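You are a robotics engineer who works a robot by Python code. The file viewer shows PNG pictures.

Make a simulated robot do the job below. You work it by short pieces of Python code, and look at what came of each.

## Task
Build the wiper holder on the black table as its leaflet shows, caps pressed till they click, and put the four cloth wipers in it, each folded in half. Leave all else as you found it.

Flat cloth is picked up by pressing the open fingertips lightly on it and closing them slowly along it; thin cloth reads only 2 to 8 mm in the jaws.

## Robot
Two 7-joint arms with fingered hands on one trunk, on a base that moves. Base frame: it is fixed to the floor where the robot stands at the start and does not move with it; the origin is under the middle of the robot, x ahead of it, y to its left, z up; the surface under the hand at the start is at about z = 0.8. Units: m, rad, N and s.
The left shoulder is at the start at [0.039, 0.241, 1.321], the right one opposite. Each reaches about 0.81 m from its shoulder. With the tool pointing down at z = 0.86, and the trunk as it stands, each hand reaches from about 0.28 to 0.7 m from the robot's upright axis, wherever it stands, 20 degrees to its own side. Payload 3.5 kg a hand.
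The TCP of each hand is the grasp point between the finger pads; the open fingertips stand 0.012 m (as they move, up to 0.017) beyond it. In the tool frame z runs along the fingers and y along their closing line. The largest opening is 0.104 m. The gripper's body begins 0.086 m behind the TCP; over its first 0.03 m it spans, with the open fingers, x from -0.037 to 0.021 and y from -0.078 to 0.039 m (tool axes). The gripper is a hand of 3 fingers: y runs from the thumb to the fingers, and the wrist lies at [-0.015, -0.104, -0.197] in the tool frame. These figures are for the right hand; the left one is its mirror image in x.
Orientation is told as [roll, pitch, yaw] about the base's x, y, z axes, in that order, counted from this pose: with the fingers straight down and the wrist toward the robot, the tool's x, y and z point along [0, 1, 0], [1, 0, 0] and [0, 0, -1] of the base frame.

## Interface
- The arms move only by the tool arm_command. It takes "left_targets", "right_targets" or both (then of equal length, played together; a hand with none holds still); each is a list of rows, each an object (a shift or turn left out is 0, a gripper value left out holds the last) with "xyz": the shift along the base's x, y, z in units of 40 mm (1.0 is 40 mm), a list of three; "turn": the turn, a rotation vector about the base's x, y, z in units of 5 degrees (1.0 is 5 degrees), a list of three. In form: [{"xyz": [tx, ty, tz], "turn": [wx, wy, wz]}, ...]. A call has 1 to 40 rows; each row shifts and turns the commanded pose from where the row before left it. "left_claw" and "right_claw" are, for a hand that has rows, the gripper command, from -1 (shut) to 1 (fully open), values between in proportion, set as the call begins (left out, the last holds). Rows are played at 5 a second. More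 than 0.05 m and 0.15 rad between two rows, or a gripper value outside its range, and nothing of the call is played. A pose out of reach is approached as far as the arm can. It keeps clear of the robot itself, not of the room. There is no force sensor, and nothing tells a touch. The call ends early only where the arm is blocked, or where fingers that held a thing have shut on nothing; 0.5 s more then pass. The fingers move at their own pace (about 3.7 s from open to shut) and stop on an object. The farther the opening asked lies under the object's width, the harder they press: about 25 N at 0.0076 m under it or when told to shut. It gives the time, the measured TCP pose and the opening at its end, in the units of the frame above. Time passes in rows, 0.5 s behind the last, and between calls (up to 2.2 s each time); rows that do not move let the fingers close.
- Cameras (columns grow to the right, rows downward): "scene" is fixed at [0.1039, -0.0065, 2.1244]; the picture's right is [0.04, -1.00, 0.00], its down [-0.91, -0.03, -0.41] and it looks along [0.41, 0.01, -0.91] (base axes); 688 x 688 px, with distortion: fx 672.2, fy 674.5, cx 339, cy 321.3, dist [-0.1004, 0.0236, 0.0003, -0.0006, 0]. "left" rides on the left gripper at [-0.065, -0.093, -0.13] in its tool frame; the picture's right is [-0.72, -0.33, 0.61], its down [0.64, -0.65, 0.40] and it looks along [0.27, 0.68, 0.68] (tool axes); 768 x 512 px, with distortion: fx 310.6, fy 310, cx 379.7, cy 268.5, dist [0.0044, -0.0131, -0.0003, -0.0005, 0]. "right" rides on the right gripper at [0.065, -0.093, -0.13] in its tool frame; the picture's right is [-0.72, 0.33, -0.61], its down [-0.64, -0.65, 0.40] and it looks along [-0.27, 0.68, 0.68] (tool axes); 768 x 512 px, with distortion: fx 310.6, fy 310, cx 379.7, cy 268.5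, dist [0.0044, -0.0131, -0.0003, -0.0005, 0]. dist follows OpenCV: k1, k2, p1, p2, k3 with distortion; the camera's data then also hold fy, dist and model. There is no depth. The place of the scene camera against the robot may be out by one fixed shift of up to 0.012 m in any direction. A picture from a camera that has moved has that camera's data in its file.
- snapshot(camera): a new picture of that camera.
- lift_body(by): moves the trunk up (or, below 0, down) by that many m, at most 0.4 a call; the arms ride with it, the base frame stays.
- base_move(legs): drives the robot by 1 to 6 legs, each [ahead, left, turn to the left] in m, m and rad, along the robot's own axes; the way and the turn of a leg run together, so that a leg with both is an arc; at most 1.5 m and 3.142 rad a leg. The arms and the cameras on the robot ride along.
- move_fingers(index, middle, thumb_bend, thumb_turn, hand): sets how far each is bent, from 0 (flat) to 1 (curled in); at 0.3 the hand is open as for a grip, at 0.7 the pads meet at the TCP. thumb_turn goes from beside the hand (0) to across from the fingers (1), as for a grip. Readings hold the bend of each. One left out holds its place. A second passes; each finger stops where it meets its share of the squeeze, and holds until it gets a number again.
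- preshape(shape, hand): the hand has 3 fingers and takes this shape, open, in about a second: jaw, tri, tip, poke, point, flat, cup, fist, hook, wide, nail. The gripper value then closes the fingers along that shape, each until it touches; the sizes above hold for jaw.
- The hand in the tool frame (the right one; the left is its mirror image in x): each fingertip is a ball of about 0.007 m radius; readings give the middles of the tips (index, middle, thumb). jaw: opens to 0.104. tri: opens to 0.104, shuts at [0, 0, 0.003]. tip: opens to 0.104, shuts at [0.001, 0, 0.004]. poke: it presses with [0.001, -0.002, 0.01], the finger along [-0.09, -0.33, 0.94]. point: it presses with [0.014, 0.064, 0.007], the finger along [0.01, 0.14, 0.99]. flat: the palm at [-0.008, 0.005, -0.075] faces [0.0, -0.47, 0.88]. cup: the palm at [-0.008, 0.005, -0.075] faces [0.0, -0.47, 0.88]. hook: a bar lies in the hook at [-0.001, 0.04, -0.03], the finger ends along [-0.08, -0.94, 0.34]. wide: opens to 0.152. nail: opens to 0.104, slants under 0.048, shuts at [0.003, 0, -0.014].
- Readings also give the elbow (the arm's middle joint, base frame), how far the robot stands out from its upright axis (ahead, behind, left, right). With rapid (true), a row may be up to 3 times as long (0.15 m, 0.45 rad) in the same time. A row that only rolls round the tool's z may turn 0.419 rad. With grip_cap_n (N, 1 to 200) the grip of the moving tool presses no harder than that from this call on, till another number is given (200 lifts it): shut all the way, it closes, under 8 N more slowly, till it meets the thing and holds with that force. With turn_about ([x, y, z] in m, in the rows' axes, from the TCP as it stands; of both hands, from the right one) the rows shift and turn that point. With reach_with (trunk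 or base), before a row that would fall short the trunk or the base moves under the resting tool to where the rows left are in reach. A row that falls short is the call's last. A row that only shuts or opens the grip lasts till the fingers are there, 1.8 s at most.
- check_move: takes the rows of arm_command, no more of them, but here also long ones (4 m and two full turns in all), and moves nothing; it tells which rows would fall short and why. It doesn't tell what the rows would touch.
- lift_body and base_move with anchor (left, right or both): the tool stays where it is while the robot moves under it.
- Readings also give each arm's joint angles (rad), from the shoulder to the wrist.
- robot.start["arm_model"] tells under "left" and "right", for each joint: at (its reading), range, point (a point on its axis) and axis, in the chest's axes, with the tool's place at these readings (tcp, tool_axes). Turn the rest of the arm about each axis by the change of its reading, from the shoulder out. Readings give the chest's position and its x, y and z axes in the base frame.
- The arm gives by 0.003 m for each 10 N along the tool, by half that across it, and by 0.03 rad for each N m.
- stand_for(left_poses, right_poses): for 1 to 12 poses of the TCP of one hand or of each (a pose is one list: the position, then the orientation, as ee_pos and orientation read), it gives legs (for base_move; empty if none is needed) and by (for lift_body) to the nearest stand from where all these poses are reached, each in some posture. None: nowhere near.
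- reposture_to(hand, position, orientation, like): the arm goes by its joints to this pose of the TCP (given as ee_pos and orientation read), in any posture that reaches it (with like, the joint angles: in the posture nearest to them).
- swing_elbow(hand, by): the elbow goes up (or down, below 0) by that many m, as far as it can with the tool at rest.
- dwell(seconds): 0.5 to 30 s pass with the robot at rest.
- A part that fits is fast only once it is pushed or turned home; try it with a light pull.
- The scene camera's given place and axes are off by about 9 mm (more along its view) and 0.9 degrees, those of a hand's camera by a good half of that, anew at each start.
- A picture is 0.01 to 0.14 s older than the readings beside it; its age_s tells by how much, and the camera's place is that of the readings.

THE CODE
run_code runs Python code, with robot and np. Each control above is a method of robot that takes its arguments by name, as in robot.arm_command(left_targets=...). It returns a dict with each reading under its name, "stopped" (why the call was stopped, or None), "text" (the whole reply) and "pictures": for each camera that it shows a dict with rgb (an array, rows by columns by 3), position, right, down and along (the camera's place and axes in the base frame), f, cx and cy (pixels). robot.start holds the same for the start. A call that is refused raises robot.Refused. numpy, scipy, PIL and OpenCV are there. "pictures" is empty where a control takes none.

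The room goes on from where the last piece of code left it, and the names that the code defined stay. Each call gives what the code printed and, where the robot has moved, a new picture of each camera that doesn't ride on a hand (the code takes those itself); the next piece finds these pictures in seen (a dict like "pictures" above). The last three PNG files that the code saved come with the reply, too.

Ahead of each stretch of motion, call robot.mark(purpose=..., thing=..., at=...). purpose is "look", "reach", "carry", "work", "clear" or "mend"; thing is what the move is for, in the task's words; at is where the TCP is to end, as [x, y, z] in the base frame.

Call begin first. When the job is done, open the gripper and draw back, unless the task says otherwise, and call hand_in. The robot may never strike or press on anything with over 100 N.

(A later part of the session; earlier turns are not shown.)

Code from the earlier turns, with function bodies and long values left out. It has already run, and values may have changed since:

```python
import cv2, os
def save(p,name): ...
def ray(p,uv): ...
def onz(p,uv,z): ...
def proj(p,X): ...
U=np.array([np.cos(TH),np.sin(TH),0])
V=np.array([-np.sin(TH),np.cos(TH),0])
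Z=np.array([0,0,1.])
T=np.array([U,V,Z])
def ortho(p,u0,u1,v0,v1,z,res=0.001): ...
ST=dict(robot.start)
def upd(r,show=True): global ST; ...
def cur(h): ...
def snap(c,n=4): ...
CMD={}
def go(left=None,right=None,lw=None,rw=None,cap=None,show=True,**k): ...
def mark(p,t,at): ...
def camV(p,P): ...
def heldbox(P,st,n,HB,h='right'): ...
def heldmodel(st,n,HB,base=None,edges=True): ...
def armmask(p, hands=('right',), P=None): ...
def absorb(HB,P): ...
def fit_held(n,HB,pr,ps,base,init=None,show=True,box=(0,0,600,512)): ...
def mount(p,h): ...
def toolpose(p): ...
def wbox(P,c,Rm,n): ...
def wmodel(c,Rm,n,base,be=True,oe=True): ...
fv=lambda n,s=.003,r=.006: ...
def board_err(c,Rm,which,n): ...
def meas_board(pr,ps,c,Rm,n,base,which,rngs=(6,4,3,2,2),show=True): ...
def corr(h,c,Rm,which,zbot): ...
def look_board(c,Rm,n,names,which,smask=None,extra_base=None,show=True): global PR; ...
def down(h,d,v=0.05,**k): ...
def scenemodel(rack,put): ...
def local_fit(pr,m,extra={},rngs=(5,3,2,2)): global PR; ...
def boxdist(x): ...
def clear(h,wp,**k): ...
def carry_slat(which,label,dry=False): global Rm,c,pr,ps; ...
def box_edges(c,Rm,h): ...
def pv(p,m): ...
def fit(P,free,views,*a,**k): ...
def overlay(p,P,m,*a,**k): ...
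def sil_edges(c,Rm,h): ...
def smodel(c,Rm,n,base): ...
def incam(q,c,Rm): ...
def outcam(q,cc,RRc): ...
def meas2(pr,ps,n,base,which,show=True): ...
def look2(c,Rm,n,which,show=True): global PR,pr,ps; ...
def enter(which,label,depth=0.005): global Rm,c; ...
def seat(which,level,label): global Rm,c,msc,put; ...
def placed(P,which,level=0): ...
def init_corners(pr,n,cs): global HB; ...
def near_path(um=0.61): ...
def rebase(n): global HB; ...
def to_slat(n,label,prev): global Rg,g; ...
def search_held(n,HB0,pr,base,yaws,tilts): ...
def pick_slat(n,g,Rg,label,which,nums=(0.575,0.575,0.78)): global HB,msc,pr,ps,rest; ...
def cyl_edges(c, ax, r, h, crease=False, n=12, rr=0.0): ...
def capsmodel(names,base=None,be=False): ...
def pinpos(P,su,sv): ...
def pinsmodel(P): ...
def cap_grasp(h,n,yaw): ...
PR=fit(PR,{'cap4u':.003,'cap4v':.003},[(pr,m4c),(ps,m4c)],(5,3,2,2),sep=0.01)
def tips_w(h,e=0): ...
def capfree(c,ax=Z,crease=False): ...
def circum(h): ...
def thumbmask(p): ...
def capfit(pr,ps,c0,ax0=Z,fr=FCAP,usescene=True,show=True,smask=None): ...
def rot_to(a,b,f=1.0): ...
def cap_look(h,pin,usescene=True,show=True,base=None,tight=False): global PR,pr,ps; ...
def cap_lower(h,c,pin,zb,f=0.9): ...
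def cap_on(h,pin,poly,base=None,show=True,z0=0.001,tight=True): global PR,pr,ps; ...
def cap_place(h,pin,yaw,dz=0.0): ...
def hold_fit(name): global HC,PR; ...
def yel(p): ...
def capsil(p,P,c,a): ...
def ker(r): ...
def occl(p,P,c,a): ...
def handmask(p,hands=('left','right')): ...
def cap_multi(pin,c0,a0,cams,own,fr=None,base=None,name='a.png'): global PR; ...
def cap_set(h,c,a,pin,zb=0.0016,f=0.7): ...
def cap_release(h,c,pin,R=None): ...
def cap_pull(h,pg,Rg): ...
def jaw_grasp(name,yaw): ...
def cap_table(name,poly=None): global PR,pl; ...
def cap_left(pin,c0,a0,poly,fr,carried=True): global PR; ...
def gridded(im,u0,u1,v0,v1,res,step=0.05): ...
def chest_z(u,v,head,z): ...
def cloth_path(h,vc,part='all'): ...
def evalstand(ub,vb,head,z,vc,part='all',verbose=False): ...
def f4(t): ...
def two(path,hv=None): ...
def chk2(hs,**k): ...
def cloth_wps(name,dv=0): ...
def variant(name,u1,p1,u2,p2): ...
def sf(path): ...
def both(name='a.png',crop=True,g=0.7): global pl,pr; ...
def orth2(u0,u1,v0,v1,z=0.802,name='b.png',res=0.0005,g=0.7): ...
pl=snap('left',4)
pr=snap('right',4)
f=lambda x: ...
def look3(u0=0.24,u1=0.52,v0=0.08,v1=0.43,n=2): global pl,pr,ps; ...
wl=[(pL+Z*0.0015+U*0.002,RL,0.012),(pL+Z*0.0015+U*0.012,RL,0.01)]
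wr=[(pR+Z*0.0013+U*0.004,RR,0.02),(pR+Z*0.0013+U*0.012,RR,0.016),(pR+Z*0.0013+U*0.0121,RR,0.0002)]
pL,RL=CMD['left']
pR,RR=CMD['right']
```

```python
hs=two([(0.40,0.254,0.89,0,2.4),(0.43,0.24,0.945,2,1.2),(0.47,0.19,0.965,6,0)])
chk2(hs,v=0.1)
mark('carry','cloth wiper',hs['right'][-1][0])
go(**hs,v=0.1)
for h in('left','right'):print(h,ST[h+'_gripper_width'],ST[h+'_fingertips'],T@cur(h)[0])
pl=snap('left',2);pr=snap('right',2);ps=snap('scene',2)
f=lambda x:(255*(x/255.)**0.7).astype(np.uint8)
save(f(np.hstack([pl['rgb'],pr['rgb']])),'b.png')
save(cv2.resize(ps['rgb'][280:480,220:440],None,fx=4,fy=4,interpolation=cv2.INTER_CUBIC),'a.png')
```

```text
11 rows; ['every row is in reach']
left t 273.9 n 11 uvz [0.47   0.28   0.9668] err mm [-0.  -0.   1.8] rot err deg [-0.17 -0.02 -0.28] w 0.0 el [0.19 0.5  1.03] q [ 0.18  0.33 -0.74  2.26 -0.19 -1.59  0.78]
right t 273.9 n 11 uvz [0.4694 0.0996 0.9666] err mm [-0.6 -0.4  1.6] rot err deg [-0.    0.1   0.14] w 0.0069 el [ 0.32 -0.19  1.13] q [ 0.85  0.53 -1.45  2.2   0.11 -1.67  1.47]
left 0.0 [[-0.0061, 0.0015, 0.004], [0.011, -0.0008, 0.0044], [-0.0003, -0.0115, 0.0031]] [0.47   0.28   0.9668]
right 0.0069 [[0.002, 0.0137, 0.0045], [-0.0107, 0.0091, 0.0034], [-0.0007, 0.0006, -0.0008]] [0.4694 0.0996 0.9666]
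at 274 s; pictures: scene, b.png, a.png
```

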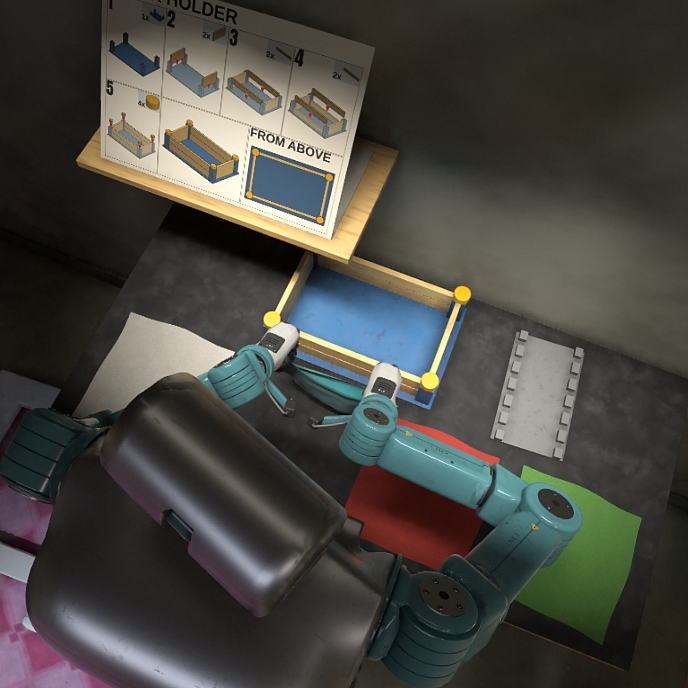

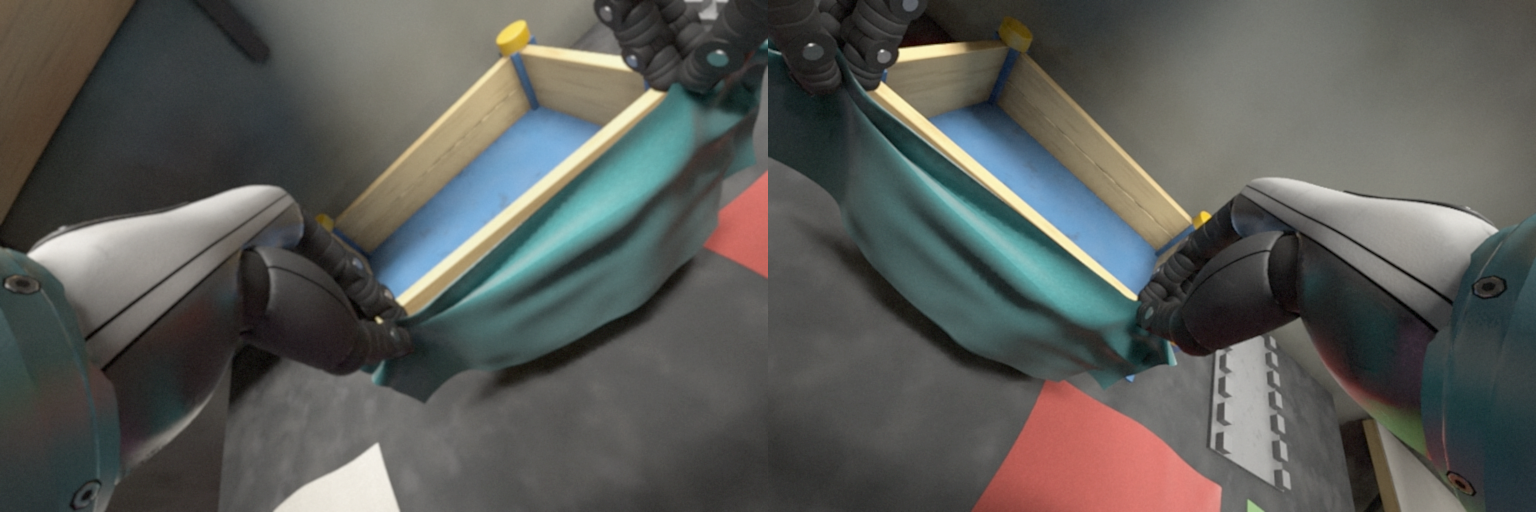

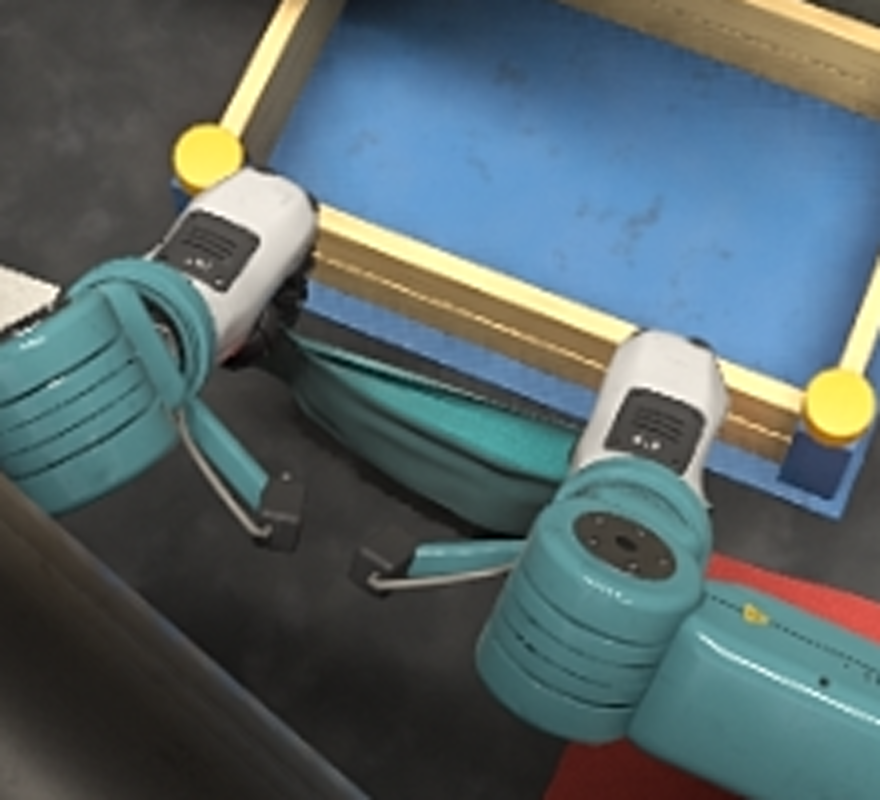

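```python
def onu(p,px,u):
    q=camV(p,PR);d=ray(q,px);d=d[1] if isinstance(d,tuple) else d;d=np.ravel(d);o=q['position'];t=(u-o@U)/(d@U);return T@(o+t*d)
try:
    print([np.round(onu(pl,(427,402),u),3) for u in(0.45,0.47)],[np.round(onu(pl,(600,335),u),3) for u in(0.44,0.47)],[np.round(onu(pr,(160,330),u),3) for u in(0.44,0.47)])
except Exception as ex: print(ex)
lay1=[(0.55,0.19,0.955,9,0),(0.615,0.19,0.918,12,0),(0.648,0.19,0.888,14,0)]
lay2=[(0.68,0.19,0.855,15,0),(0.695,0.19,0.833,15,0)]
chk2(two(lay1+lay2),v=0.1);clear('left',two(lay1+lay2)['left'])
hs=two(lay1)
mark('carry','cloth wiper',two(lay2)['right'][-1][0])
go(**hs,v=0.1)
def look4(n=2):
    global pl,pr,ps
    for h in('left','right'):print(h,ST[h+'_gripper_width'],ST[h+'_fingertips'])
    pl=snap('left',n);pr=snap('right',n);ps=snap('scene',n)
    f=lambda x:(255*(x/255.)**0.7).astype(np.uint8)
    save(f(np.hstack([pl['rgb'],pr['rgb']])),'b.png')
    save(gridded(ortho(camV(ps,PR),0.48,0.80,-0.02,0.40,0.808,0.0004),0.48,0.80,-0.02,0.40,0.0004),'a.png')
look4()
```

```text
[array([0.45 , 0.303, 0.906]), array([0.47 , 0.322, 0.865])] [array([0.44 , 0.195, 0.873]), array([0.47 , 0.187, 0.79 ])] [array([0.44 , 0.185, 0.864]), array([0.47 , 0.193, 0.787])]
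16 rows; ['every row is in reach']
left shelf clearance 0.082 at 5 wall 0.07 ik 0.0001 wrist end [0.5431 0.2951 0.9965] q [ 0.6   0.08 -0.69  0.97 -0.29 -0.67  0.91]
left t 277.3 n 13 uvz [0.6484 0.2803 0.8894] err mm [0.4 0.3 1.4] rot err deg [ 0.    0.31 -0.26] w 0.0 el [0.27 0.46 1.06] q [ 0.47  0.2  -0.69  1.45 -0.19 -0.98  0.8 ]
right t 277.3 n 13 uvz [0.6476 0.0997 0.8886] err mm [-0.4 -0.3  0.6] rot err deg [-0.28  0.02  0.07] w 0.0073 el [ 0.35 -0.14  1.13] q [ 0.9   0.33 -1.41  1.39  0.01 -1.05  1.4 ]
left 0.0 [[-0.0061, 0.0015, 0.004], [0.011, -0.0008, 0.0044], [-0.0003, -0.0115, 0.0031]]
right 0.0073 [[0.002, 0.0137, 0.0045], [-0.0105, 0.0095, 0.0024], [-0.0007, 0.0006, -0.0008]]
at 277 s; pictures: scene, b.png, a.png
```

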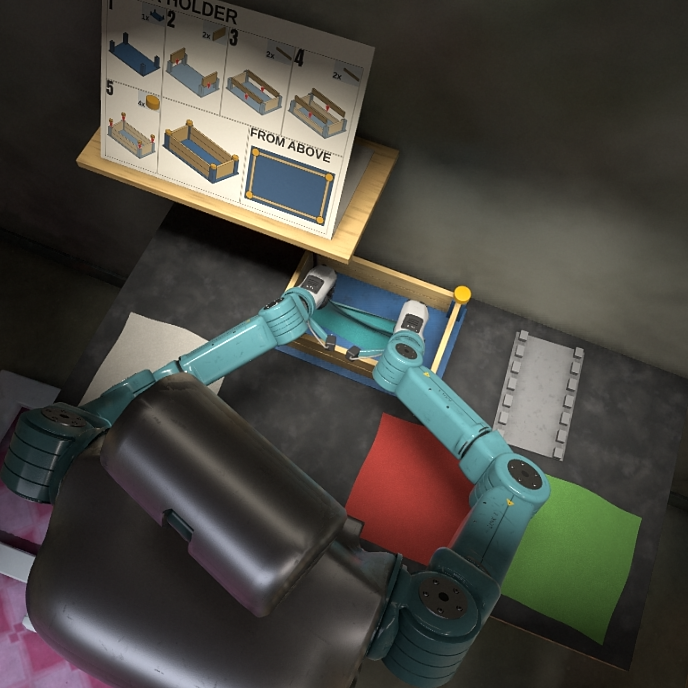

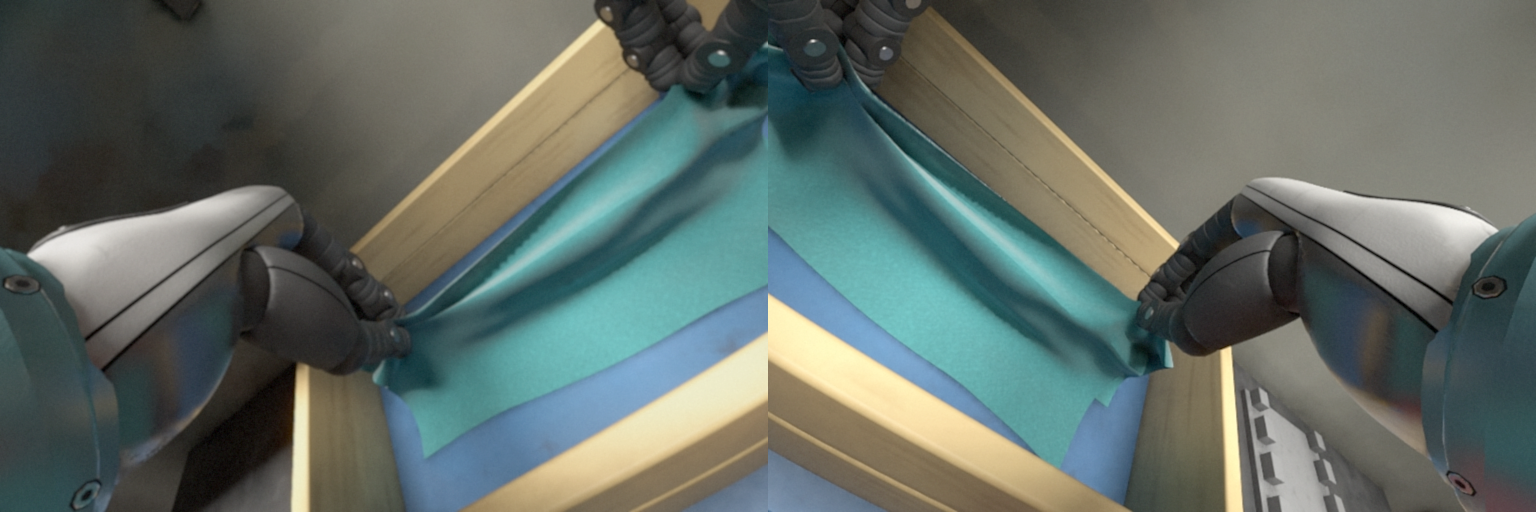

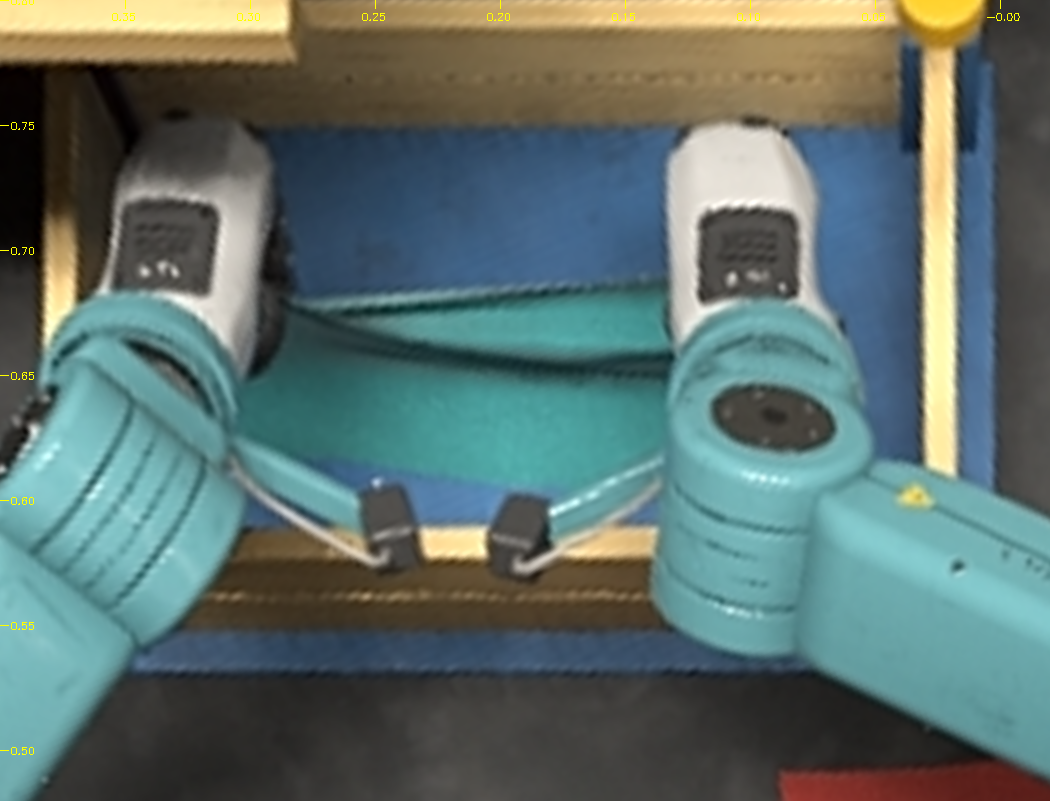

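```python
print([np.round(T@np.ravel(onz(camV(p,PR),px,0.808)),3) for p,px in((pl,(425,458)),(pr,(292,470)),(pr,(336,405)))])
hs=two([(0.678,0.19,0.857,15,0),(0.697,0.19,0.830,15,0)])
go(**hs,v=0.07,sm=2)
look4()
orth2(0.54,0.78,0.02,0.36,0.808,'c.png')
```

```text
[array([0.617, 0.327, 0.808]), array([0.593, 0.078, 0.808]), array([0.642, 0.064, 0.808])]
left t 279.3 n 7 uvz [0.6967 0.2801 0.8317] err mm [-0.3  0.1  1.7] rot err deg [-0.17  0.22 -0.19] w 0.0 el [0.31 0.42 1.08] q [ 0.6   0.06 -0.67  0.95 -0.29 -0.65  0.89]
right t 279.3 n 7 uvz [0.6962 0.0998 0.8313] err mm [-0.8 -0.2  1.3] rot err deg [0.11 0.22 0.06] w 0.0073 el [ 0.35 -0.08  1.12] q [ 0.9   0.13 -1.42  0.85 -0.06 -0.71  1.46]
left 0.0 [[-0.0061, 0.0015, 0.004], [0.011, -0.0008, 0.0044], [-0.0003, -0.0115, 0.0031]]
right 0.0073 [[0.002, 0.0137, 0.0045], [-0.0105, 0.0095, 0.0024], [-0.0007, 0.0006, -0.0008]]
at 279 s; pictures: scene, b.png, a.png, c.png
```

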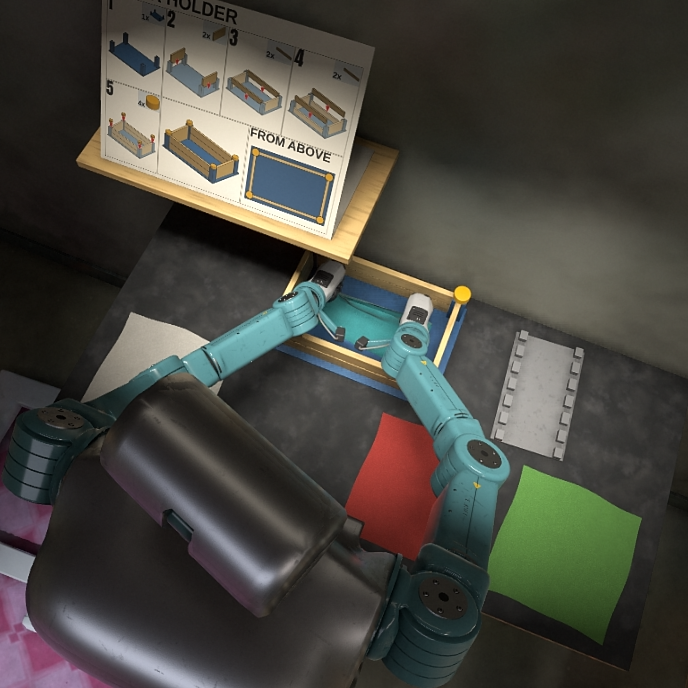

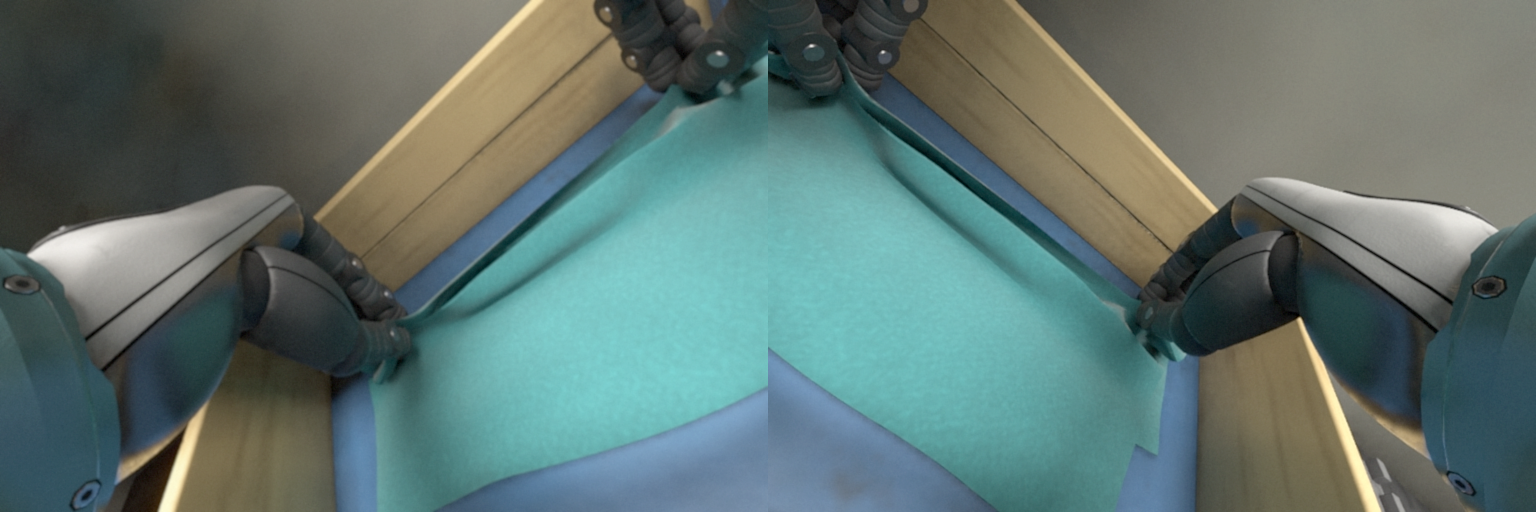

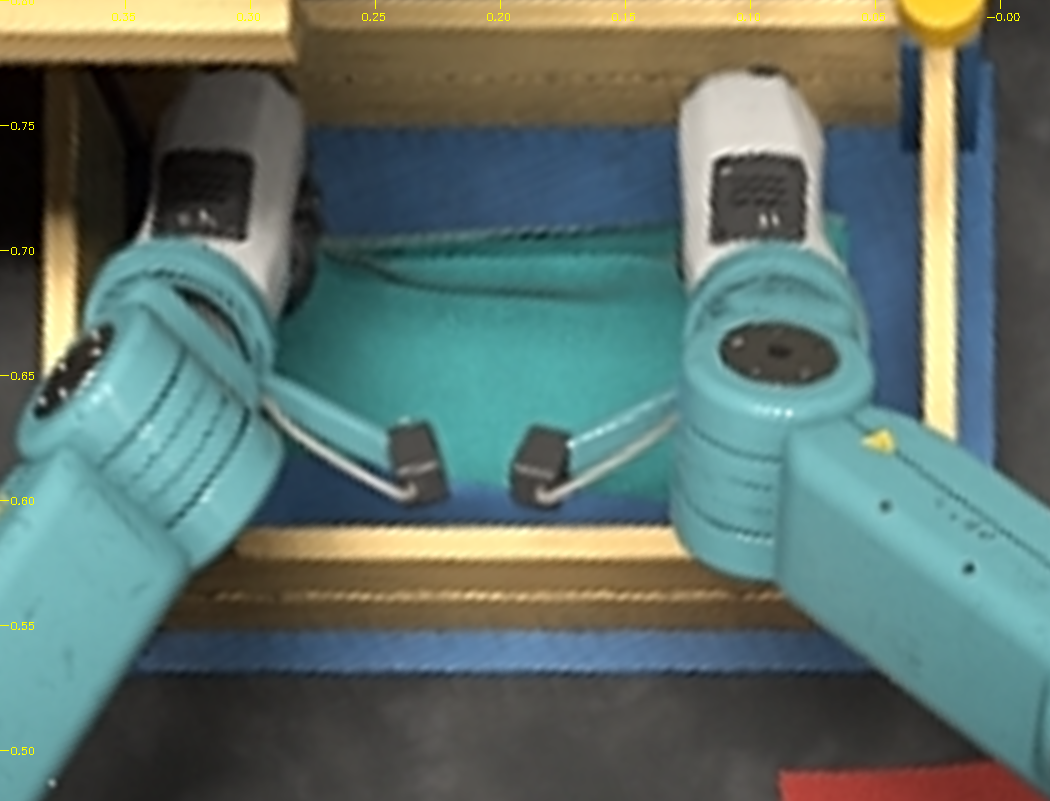

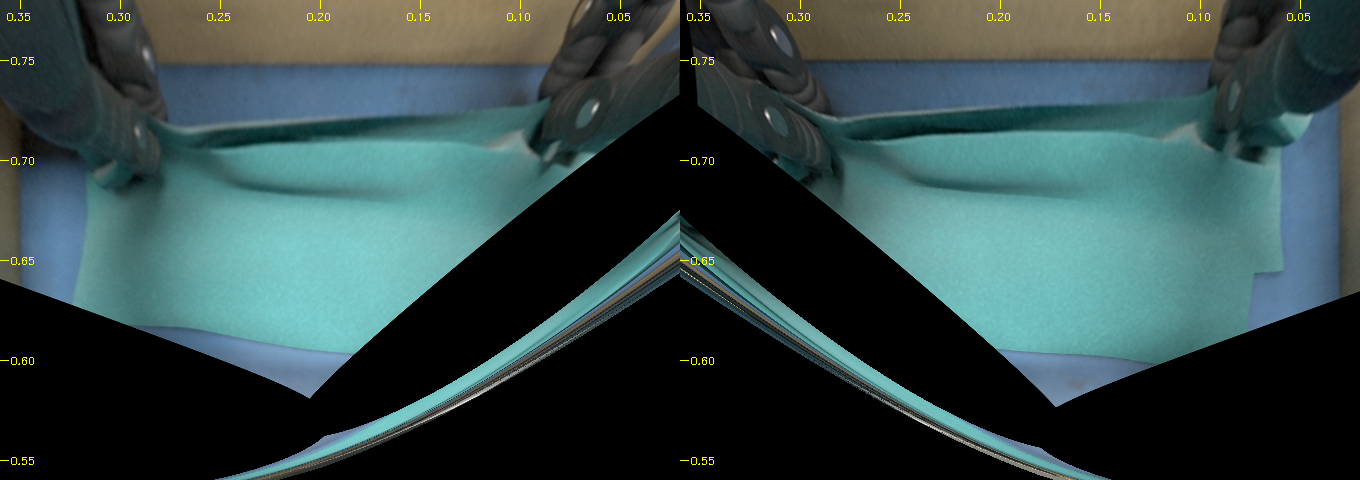

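```python
pl=snap('left',4);pr=snap('right',4)
f=lambda x:(255*(x/255.)**0.7).astype(np.uint8)
save(cv2.resize(f(pr['rgb'][250:480,270:450]),None,fx=5,fy=5,interpolation=cv2.INTER_CUBIC),'a.png')
save(cv2.resize(f(pl['rgb'][250:480,320:500]),None,fx=5,fy=5,interpolation=cv2.INTER_CUBIC),'b.png')
# rectified stereo along v
def rect(p,o):
    q=camV(p,PR);d0=U*0.6-Z*0.8;d0/=np.linalg.norm(d0);up=U*0.8+Z*0.6
    xs=np.linspace(-1.0,1.0,800);ys=np.linspace(0.55,-0.7,500);X,Y=np.meshgrid(xs,ys)
    D=d0+(-V)*X[...,None]+up*Y[...,None];uv=proj(q,q['position']+D.reshape(-1,3)).reshape(500,800,2).astype(np.float32)
    return cv2.remap(p['rgb'],uv[...,0],uv[...,1],cv2.INTER_CUBIC),q['position']
A,oa=rect(pl,0);B,ob=rect(pr,0);print(T@oa,T@ob)
save(f(np.vstack([A,B])),'c.png')
```

```text
[0.5708 0.2184 0.9363] [0.5639 0.1626 0.9317]
at 279 s; pictures: a.png, b.png, c.png
```

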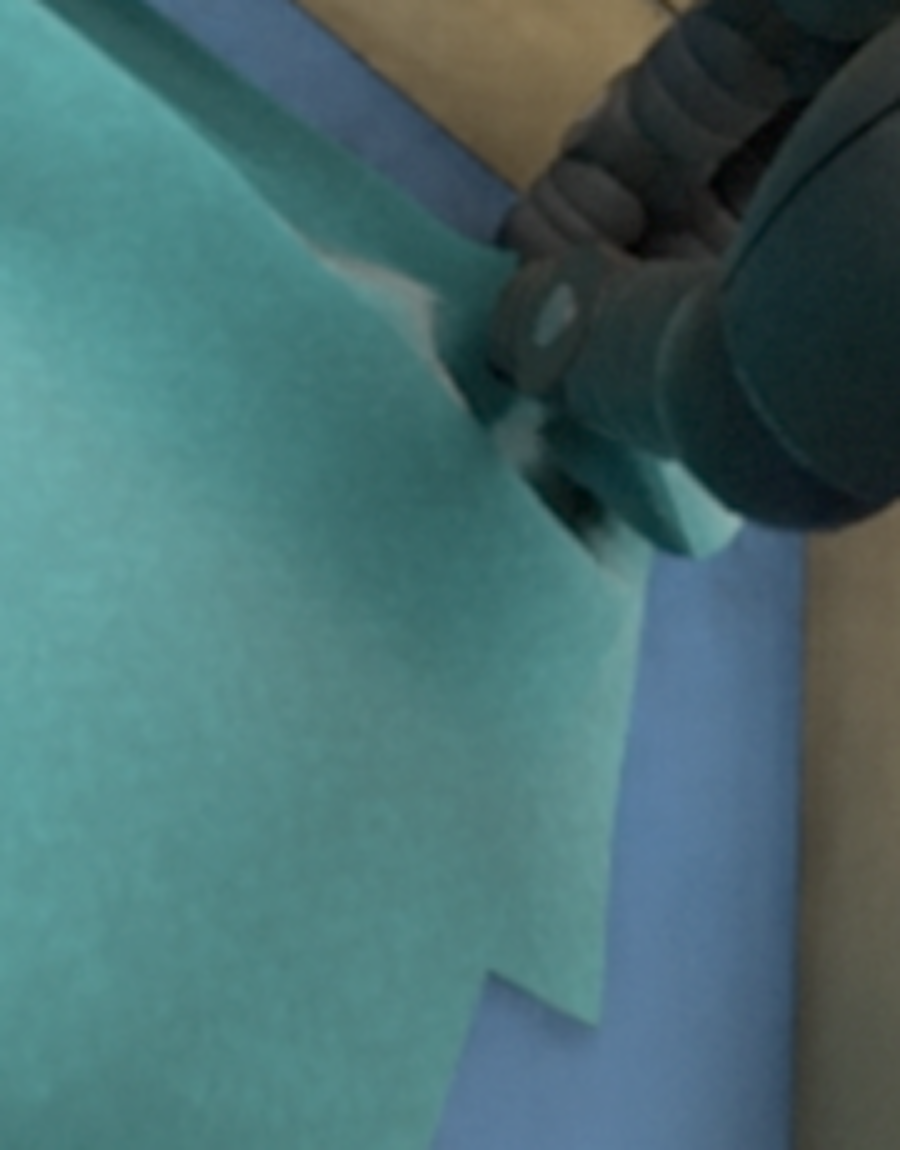

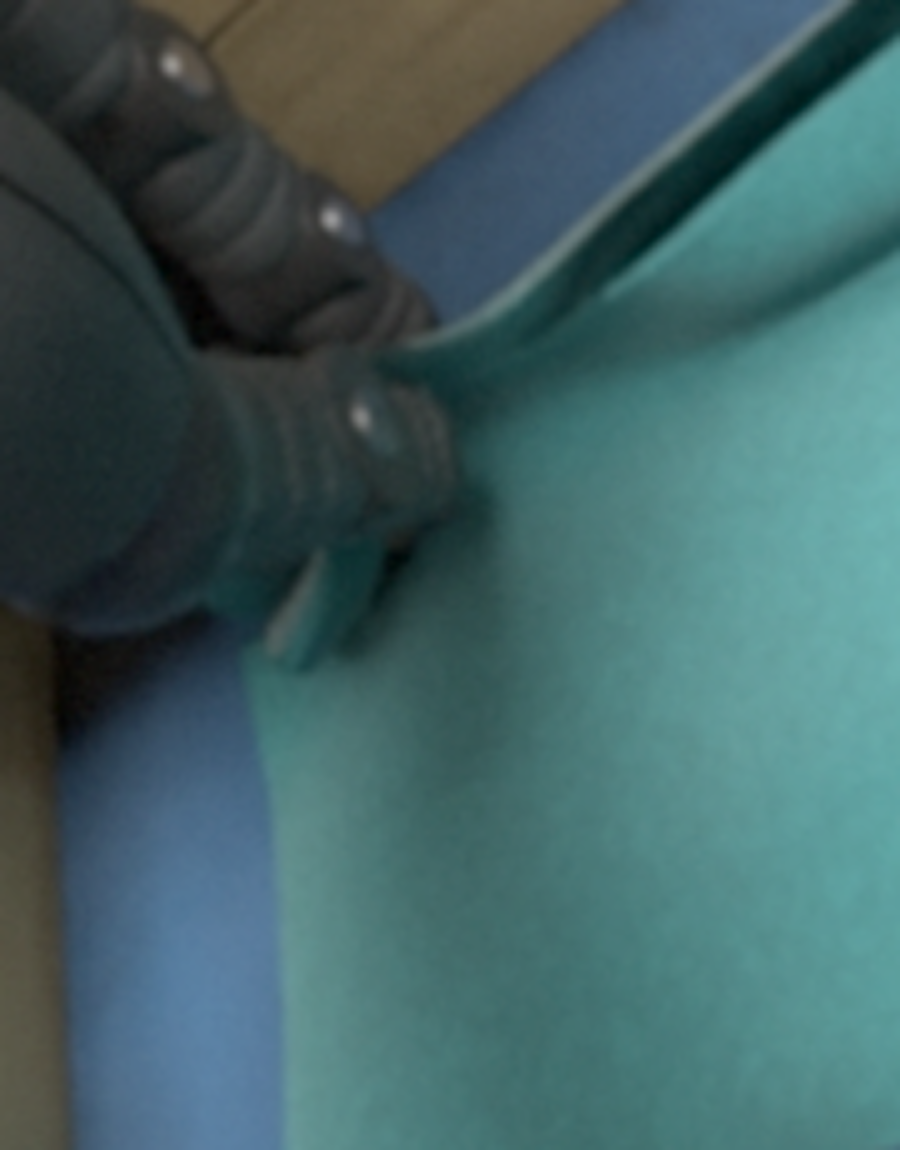

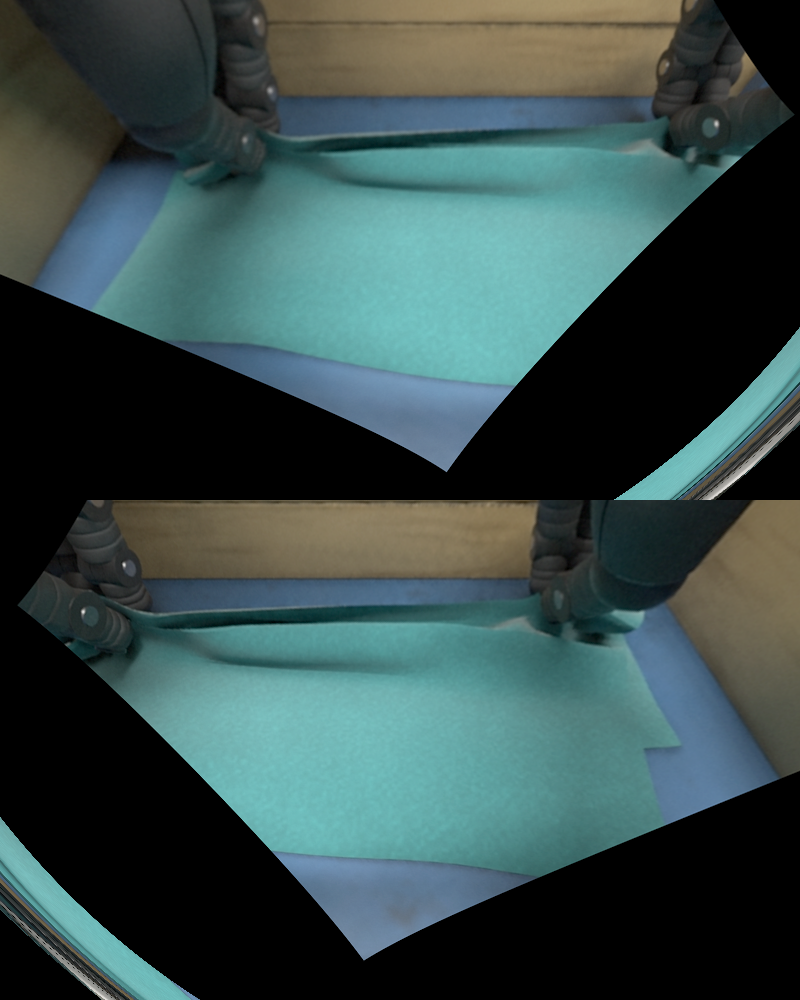

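```python
mark('mend','cloth wiper',two([(0.697,0.19,0.83,15,0)])['right'][0][0])
hs=two([(0.665,0.19,0.885,12,0),(0.62,0.19,0.942,8,0),(0.586,0.19,0.952,6,0),(0.584,0.19,0.93,6,0,0.05),(0.592,0.19,0.908,6,0,0.05)])
chk2(hs,v=0.1)
go(**hs,v=0.1)
look4()
def rect2(name='c.png'):
    A,oa=rect(pl,0);B,ob=rect(pr,0);save((255*(np.vstack([A,B])/255.)**0.7).astype(np.uint8),name)
rect2()
```

```text
16 rows; ['every row is in reach']
left t 283.0 n 16 uvz [0.592  0.2795 0.909 ] err mm [ 0.  -0.5  1. ] rot err deg [-0.28 -0.19  0.11] w 0.0 el [0.25 0.47 1.05] q [ 0.41  0.25 -0.7   1.7  -0.08 -1.25  0.76]
right t 283.0 n 16 uvz [0.5915 0.0999 0.909 ] err mm [-0.5 -0.1  1. ] rot err deg [ 0.11 -0.02  0.27] w 0.0069 el [ 0.35 -0.16  1.14] q [ 0.92  0.42 -1.41  1.65  0.19 -1.24  1.36]
left 0.0 [[-0.0061, 0.0015, 0.004], [0.011, -0.0008, 0.0044], [-0.0003, -0.0115, 0.0031]]
right 0.0069 [[0.0023, 0.0139, 0.0041], [-0.0105, 0.0095, 0.0024], [-0.0007, 0.0006, -0.0008]]
at 283 s; pictures: scene, b.png, a.png, c.png
```

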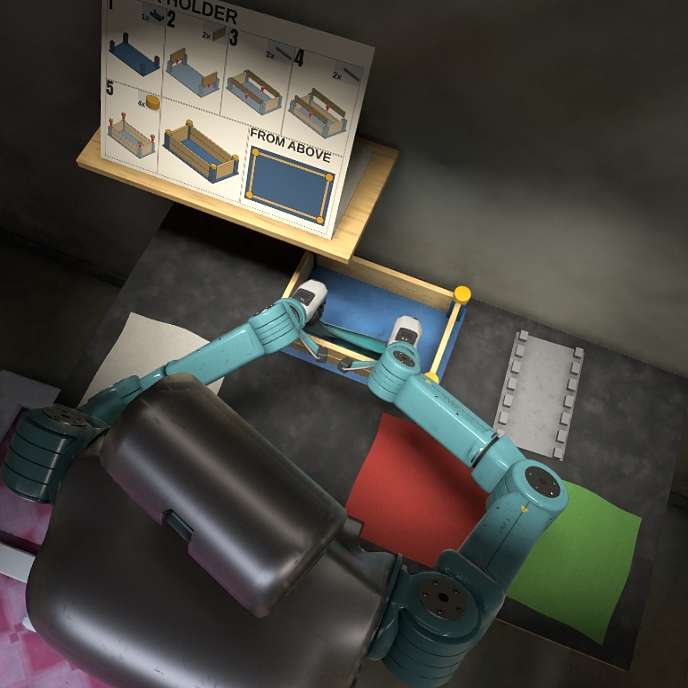

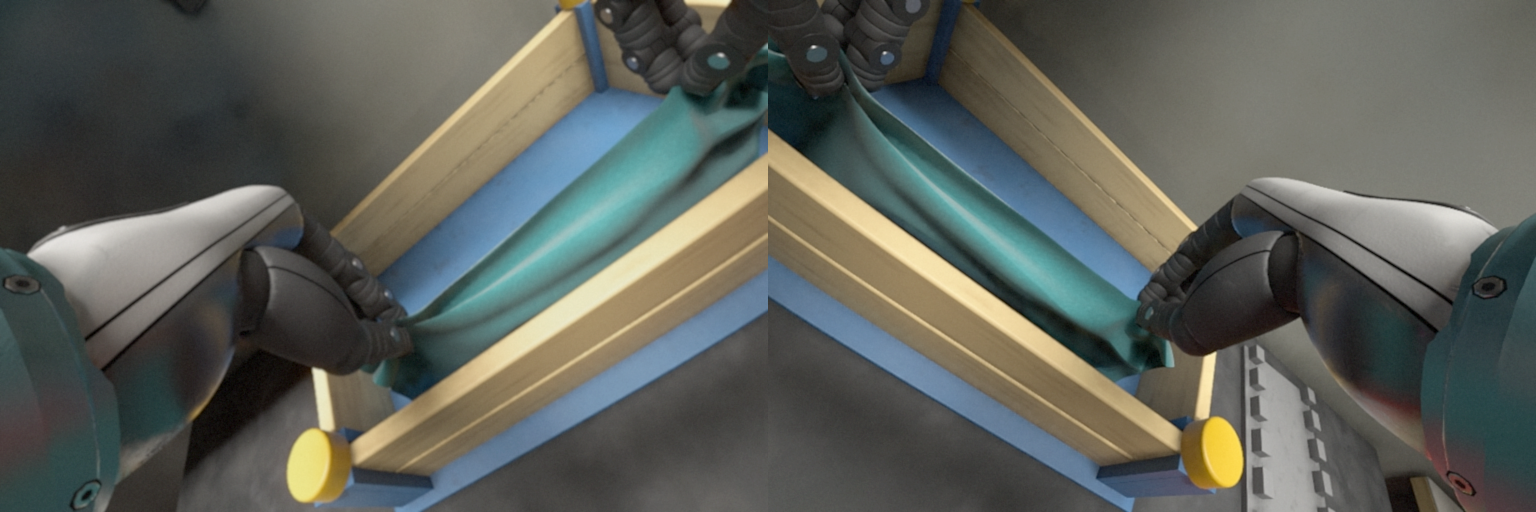

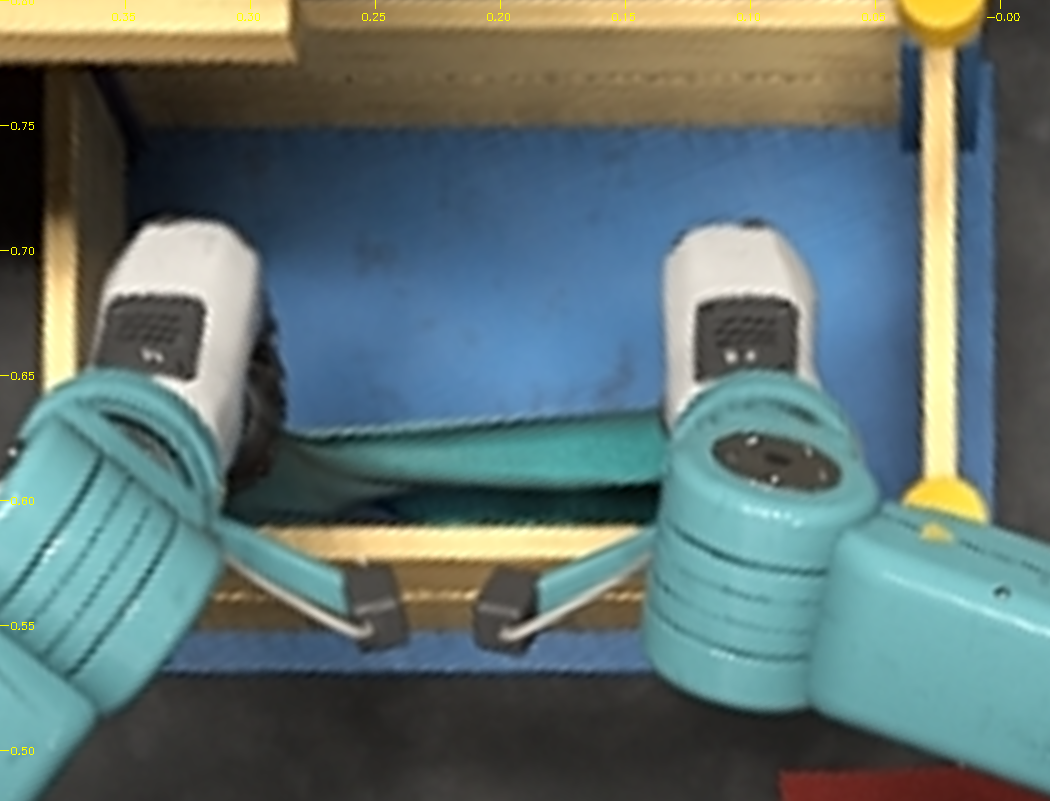

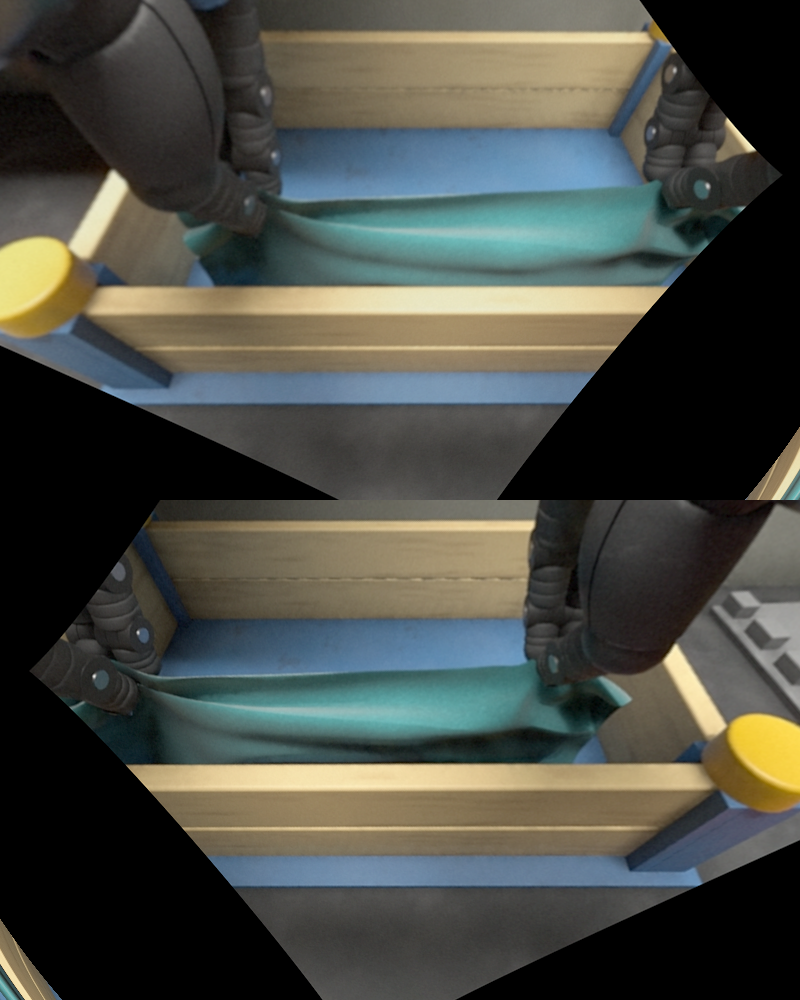

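```python
hs=two([(0.615,0.19,0.893,7,0),(0.652,0.19,0.866,10,0),(0.682,0.19,0.845,14,0),(0.697,0.19,0.831,15,0)])
go(**hs,v=0.07,sm=2)
look4();rect2()
orth2(0.54,0.78,0.02,0.36,0.808,'b.png')
```

```text
left t 285.9 n 11 uvz [0.6973 0.28   0.8318] err mm [ 0.3 -0.   0.8] rot err deg [-0.28 -0.01 -0.22] w 0.0 el [0.31 0.42 1.08] q [ 0.6   0.07 -0.68  0.95 -0.29 -0.65  0.91]
right t 285.9 n 11 uvz [0.6964 0.1002 0.8319] err mm [-0.6  0.2  0.9] rot err deg [-0.11 -0.01  0.23] w 0.0069 el [ 0.35 -0.08  1.12] q [ 0.9   0.12 -1.42  0.86 -0.07 -0.72  1.46]
left 0.0 [[-0.0061, 0.0015, 0.004], [0.011, -0.0008, 0.0044], [-0.0003, -0.0115, 0.0031]]
right 0.0069 [[0.0019, 0.0134, 0.0037], [-0.0105, 0.0095, 0.0024], [-0.0007, 0.0006, -0.0008]]
at 286 s; pictures: scene, a.png, c.png, b.png
```

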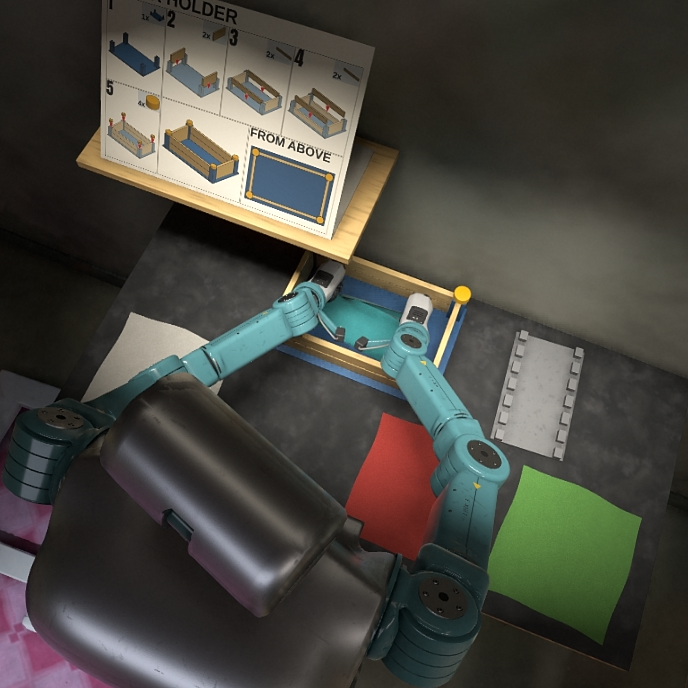

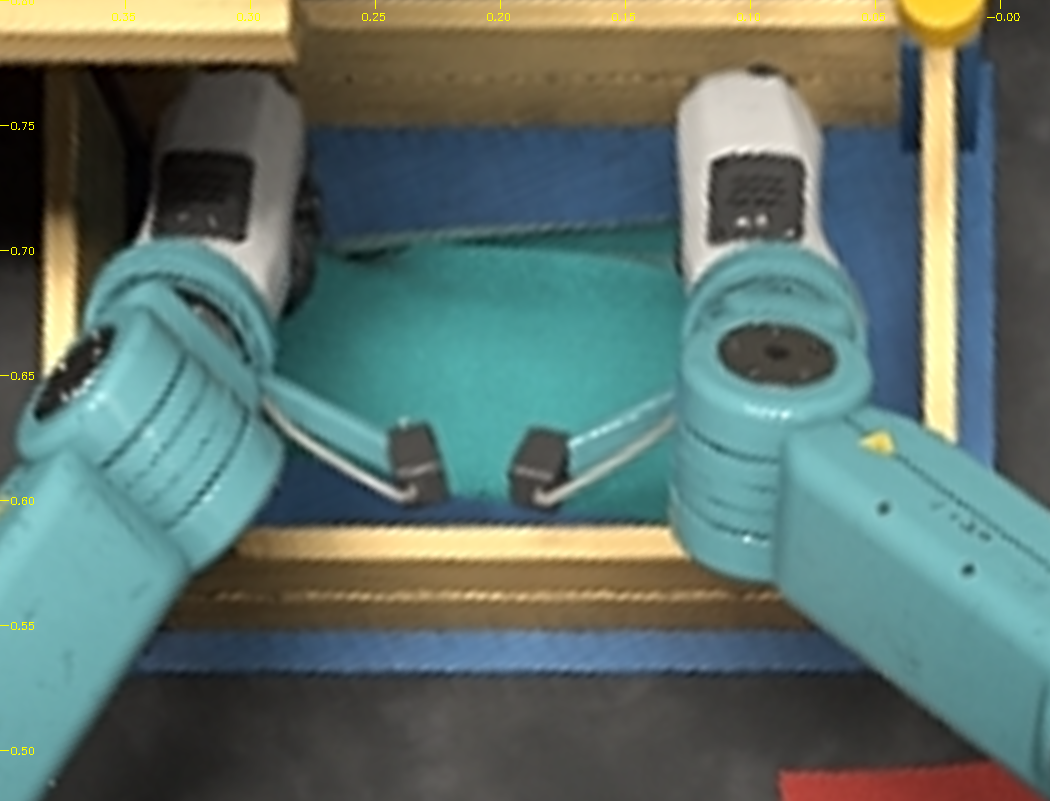

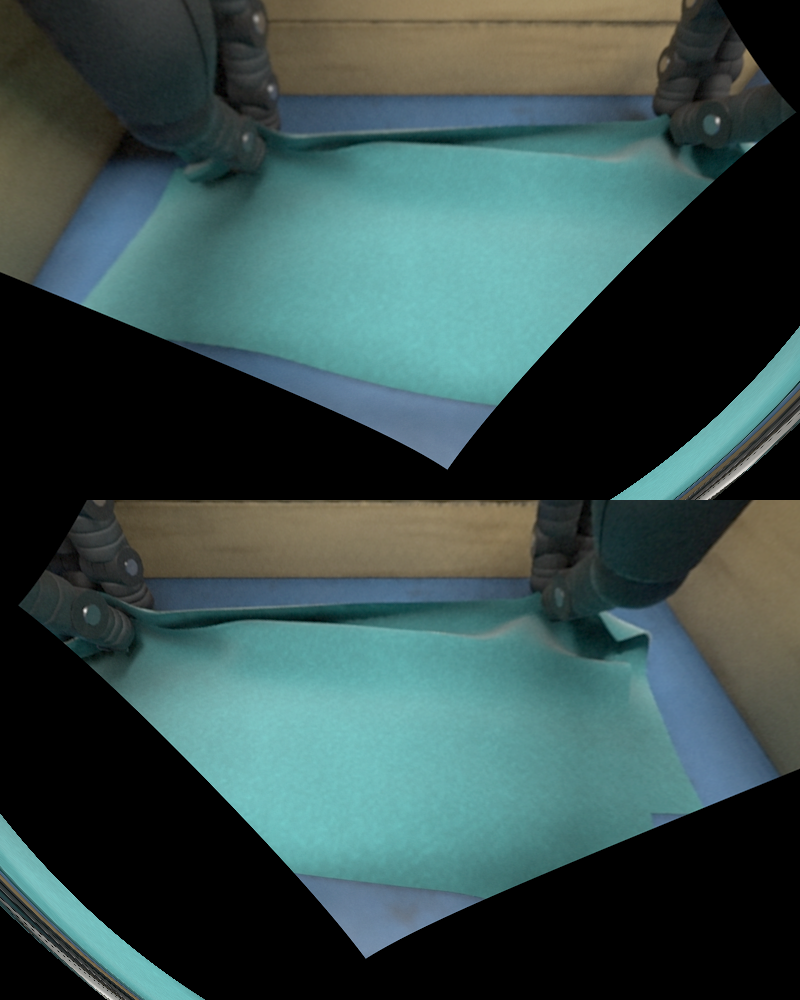

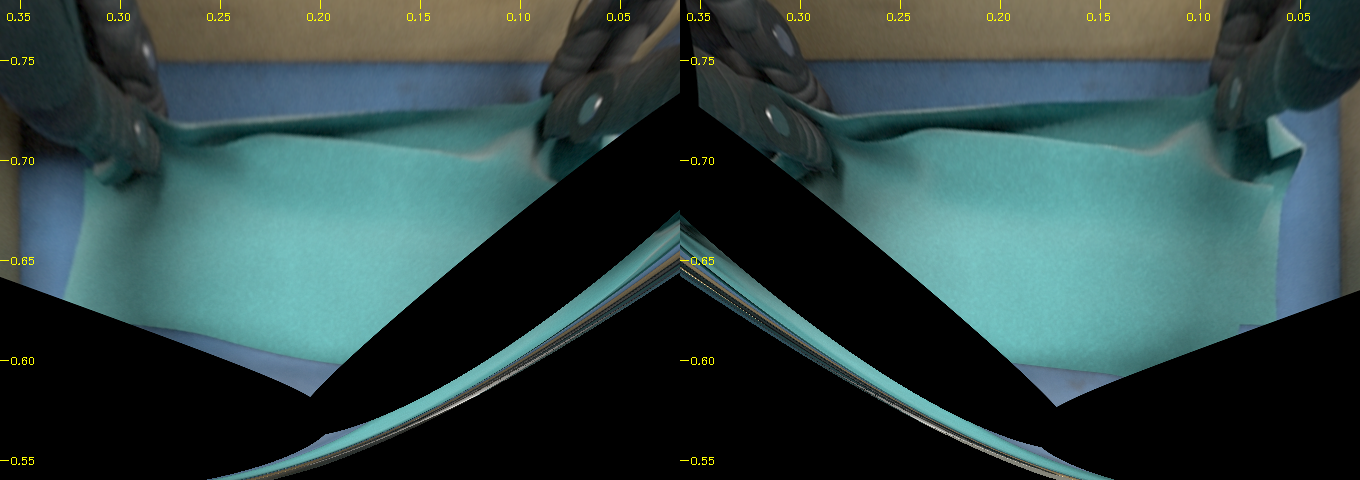

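```python
hs=two([(0.697,0.19,0.85,15,0,0.04),(0.675,0.19,0.90,10,0,0.08)])
mark('clear','cloth wiper',hs['right'][-1][0])
go(**hs,sm=2,pre=4,lw=0.026,rw=0.026)
look4();rect2()
orth2(0.54,0.78,0.02,0.36,0.808,'b.png')
```

```text
left t 289.5 n 11 uvz [0.6749 0.2808 0.9012] err mm [-0.1  0.8  1.2] rot err deg [-0.17  0.09 -0.06] w 0.0274 el [0.3  0.45 1.08] q [ 0.6   0.17 -0.69  1.34 -0.06 -1.02  0.74]
right t 289.5 n 11 uvz [0.6743 0.1002 0.9008] err mm [-0.7  0.2  0.8] rot err deg [-0.28  0.09  0.21] w 0.0241 el [ 0.37 -0.13  1.15] q [ 0.99  0.29 -1.4   1.26  0.19 -1.    1.29]
left 0.0274 [[-0.0056, 0.0199, 0.0036], [0.0112, 0.0199, 0.0042], [-0.0006, -0.0205, 0.0034]]
right 0.0241 [[0.0062, 0.0199, 0.0043], [-0.0106, 0.0199, 0.004], [-0.0002, -0.0208, 0.0026]]
at 290 s; pictures: scene, a.png, c.png, b.png
```

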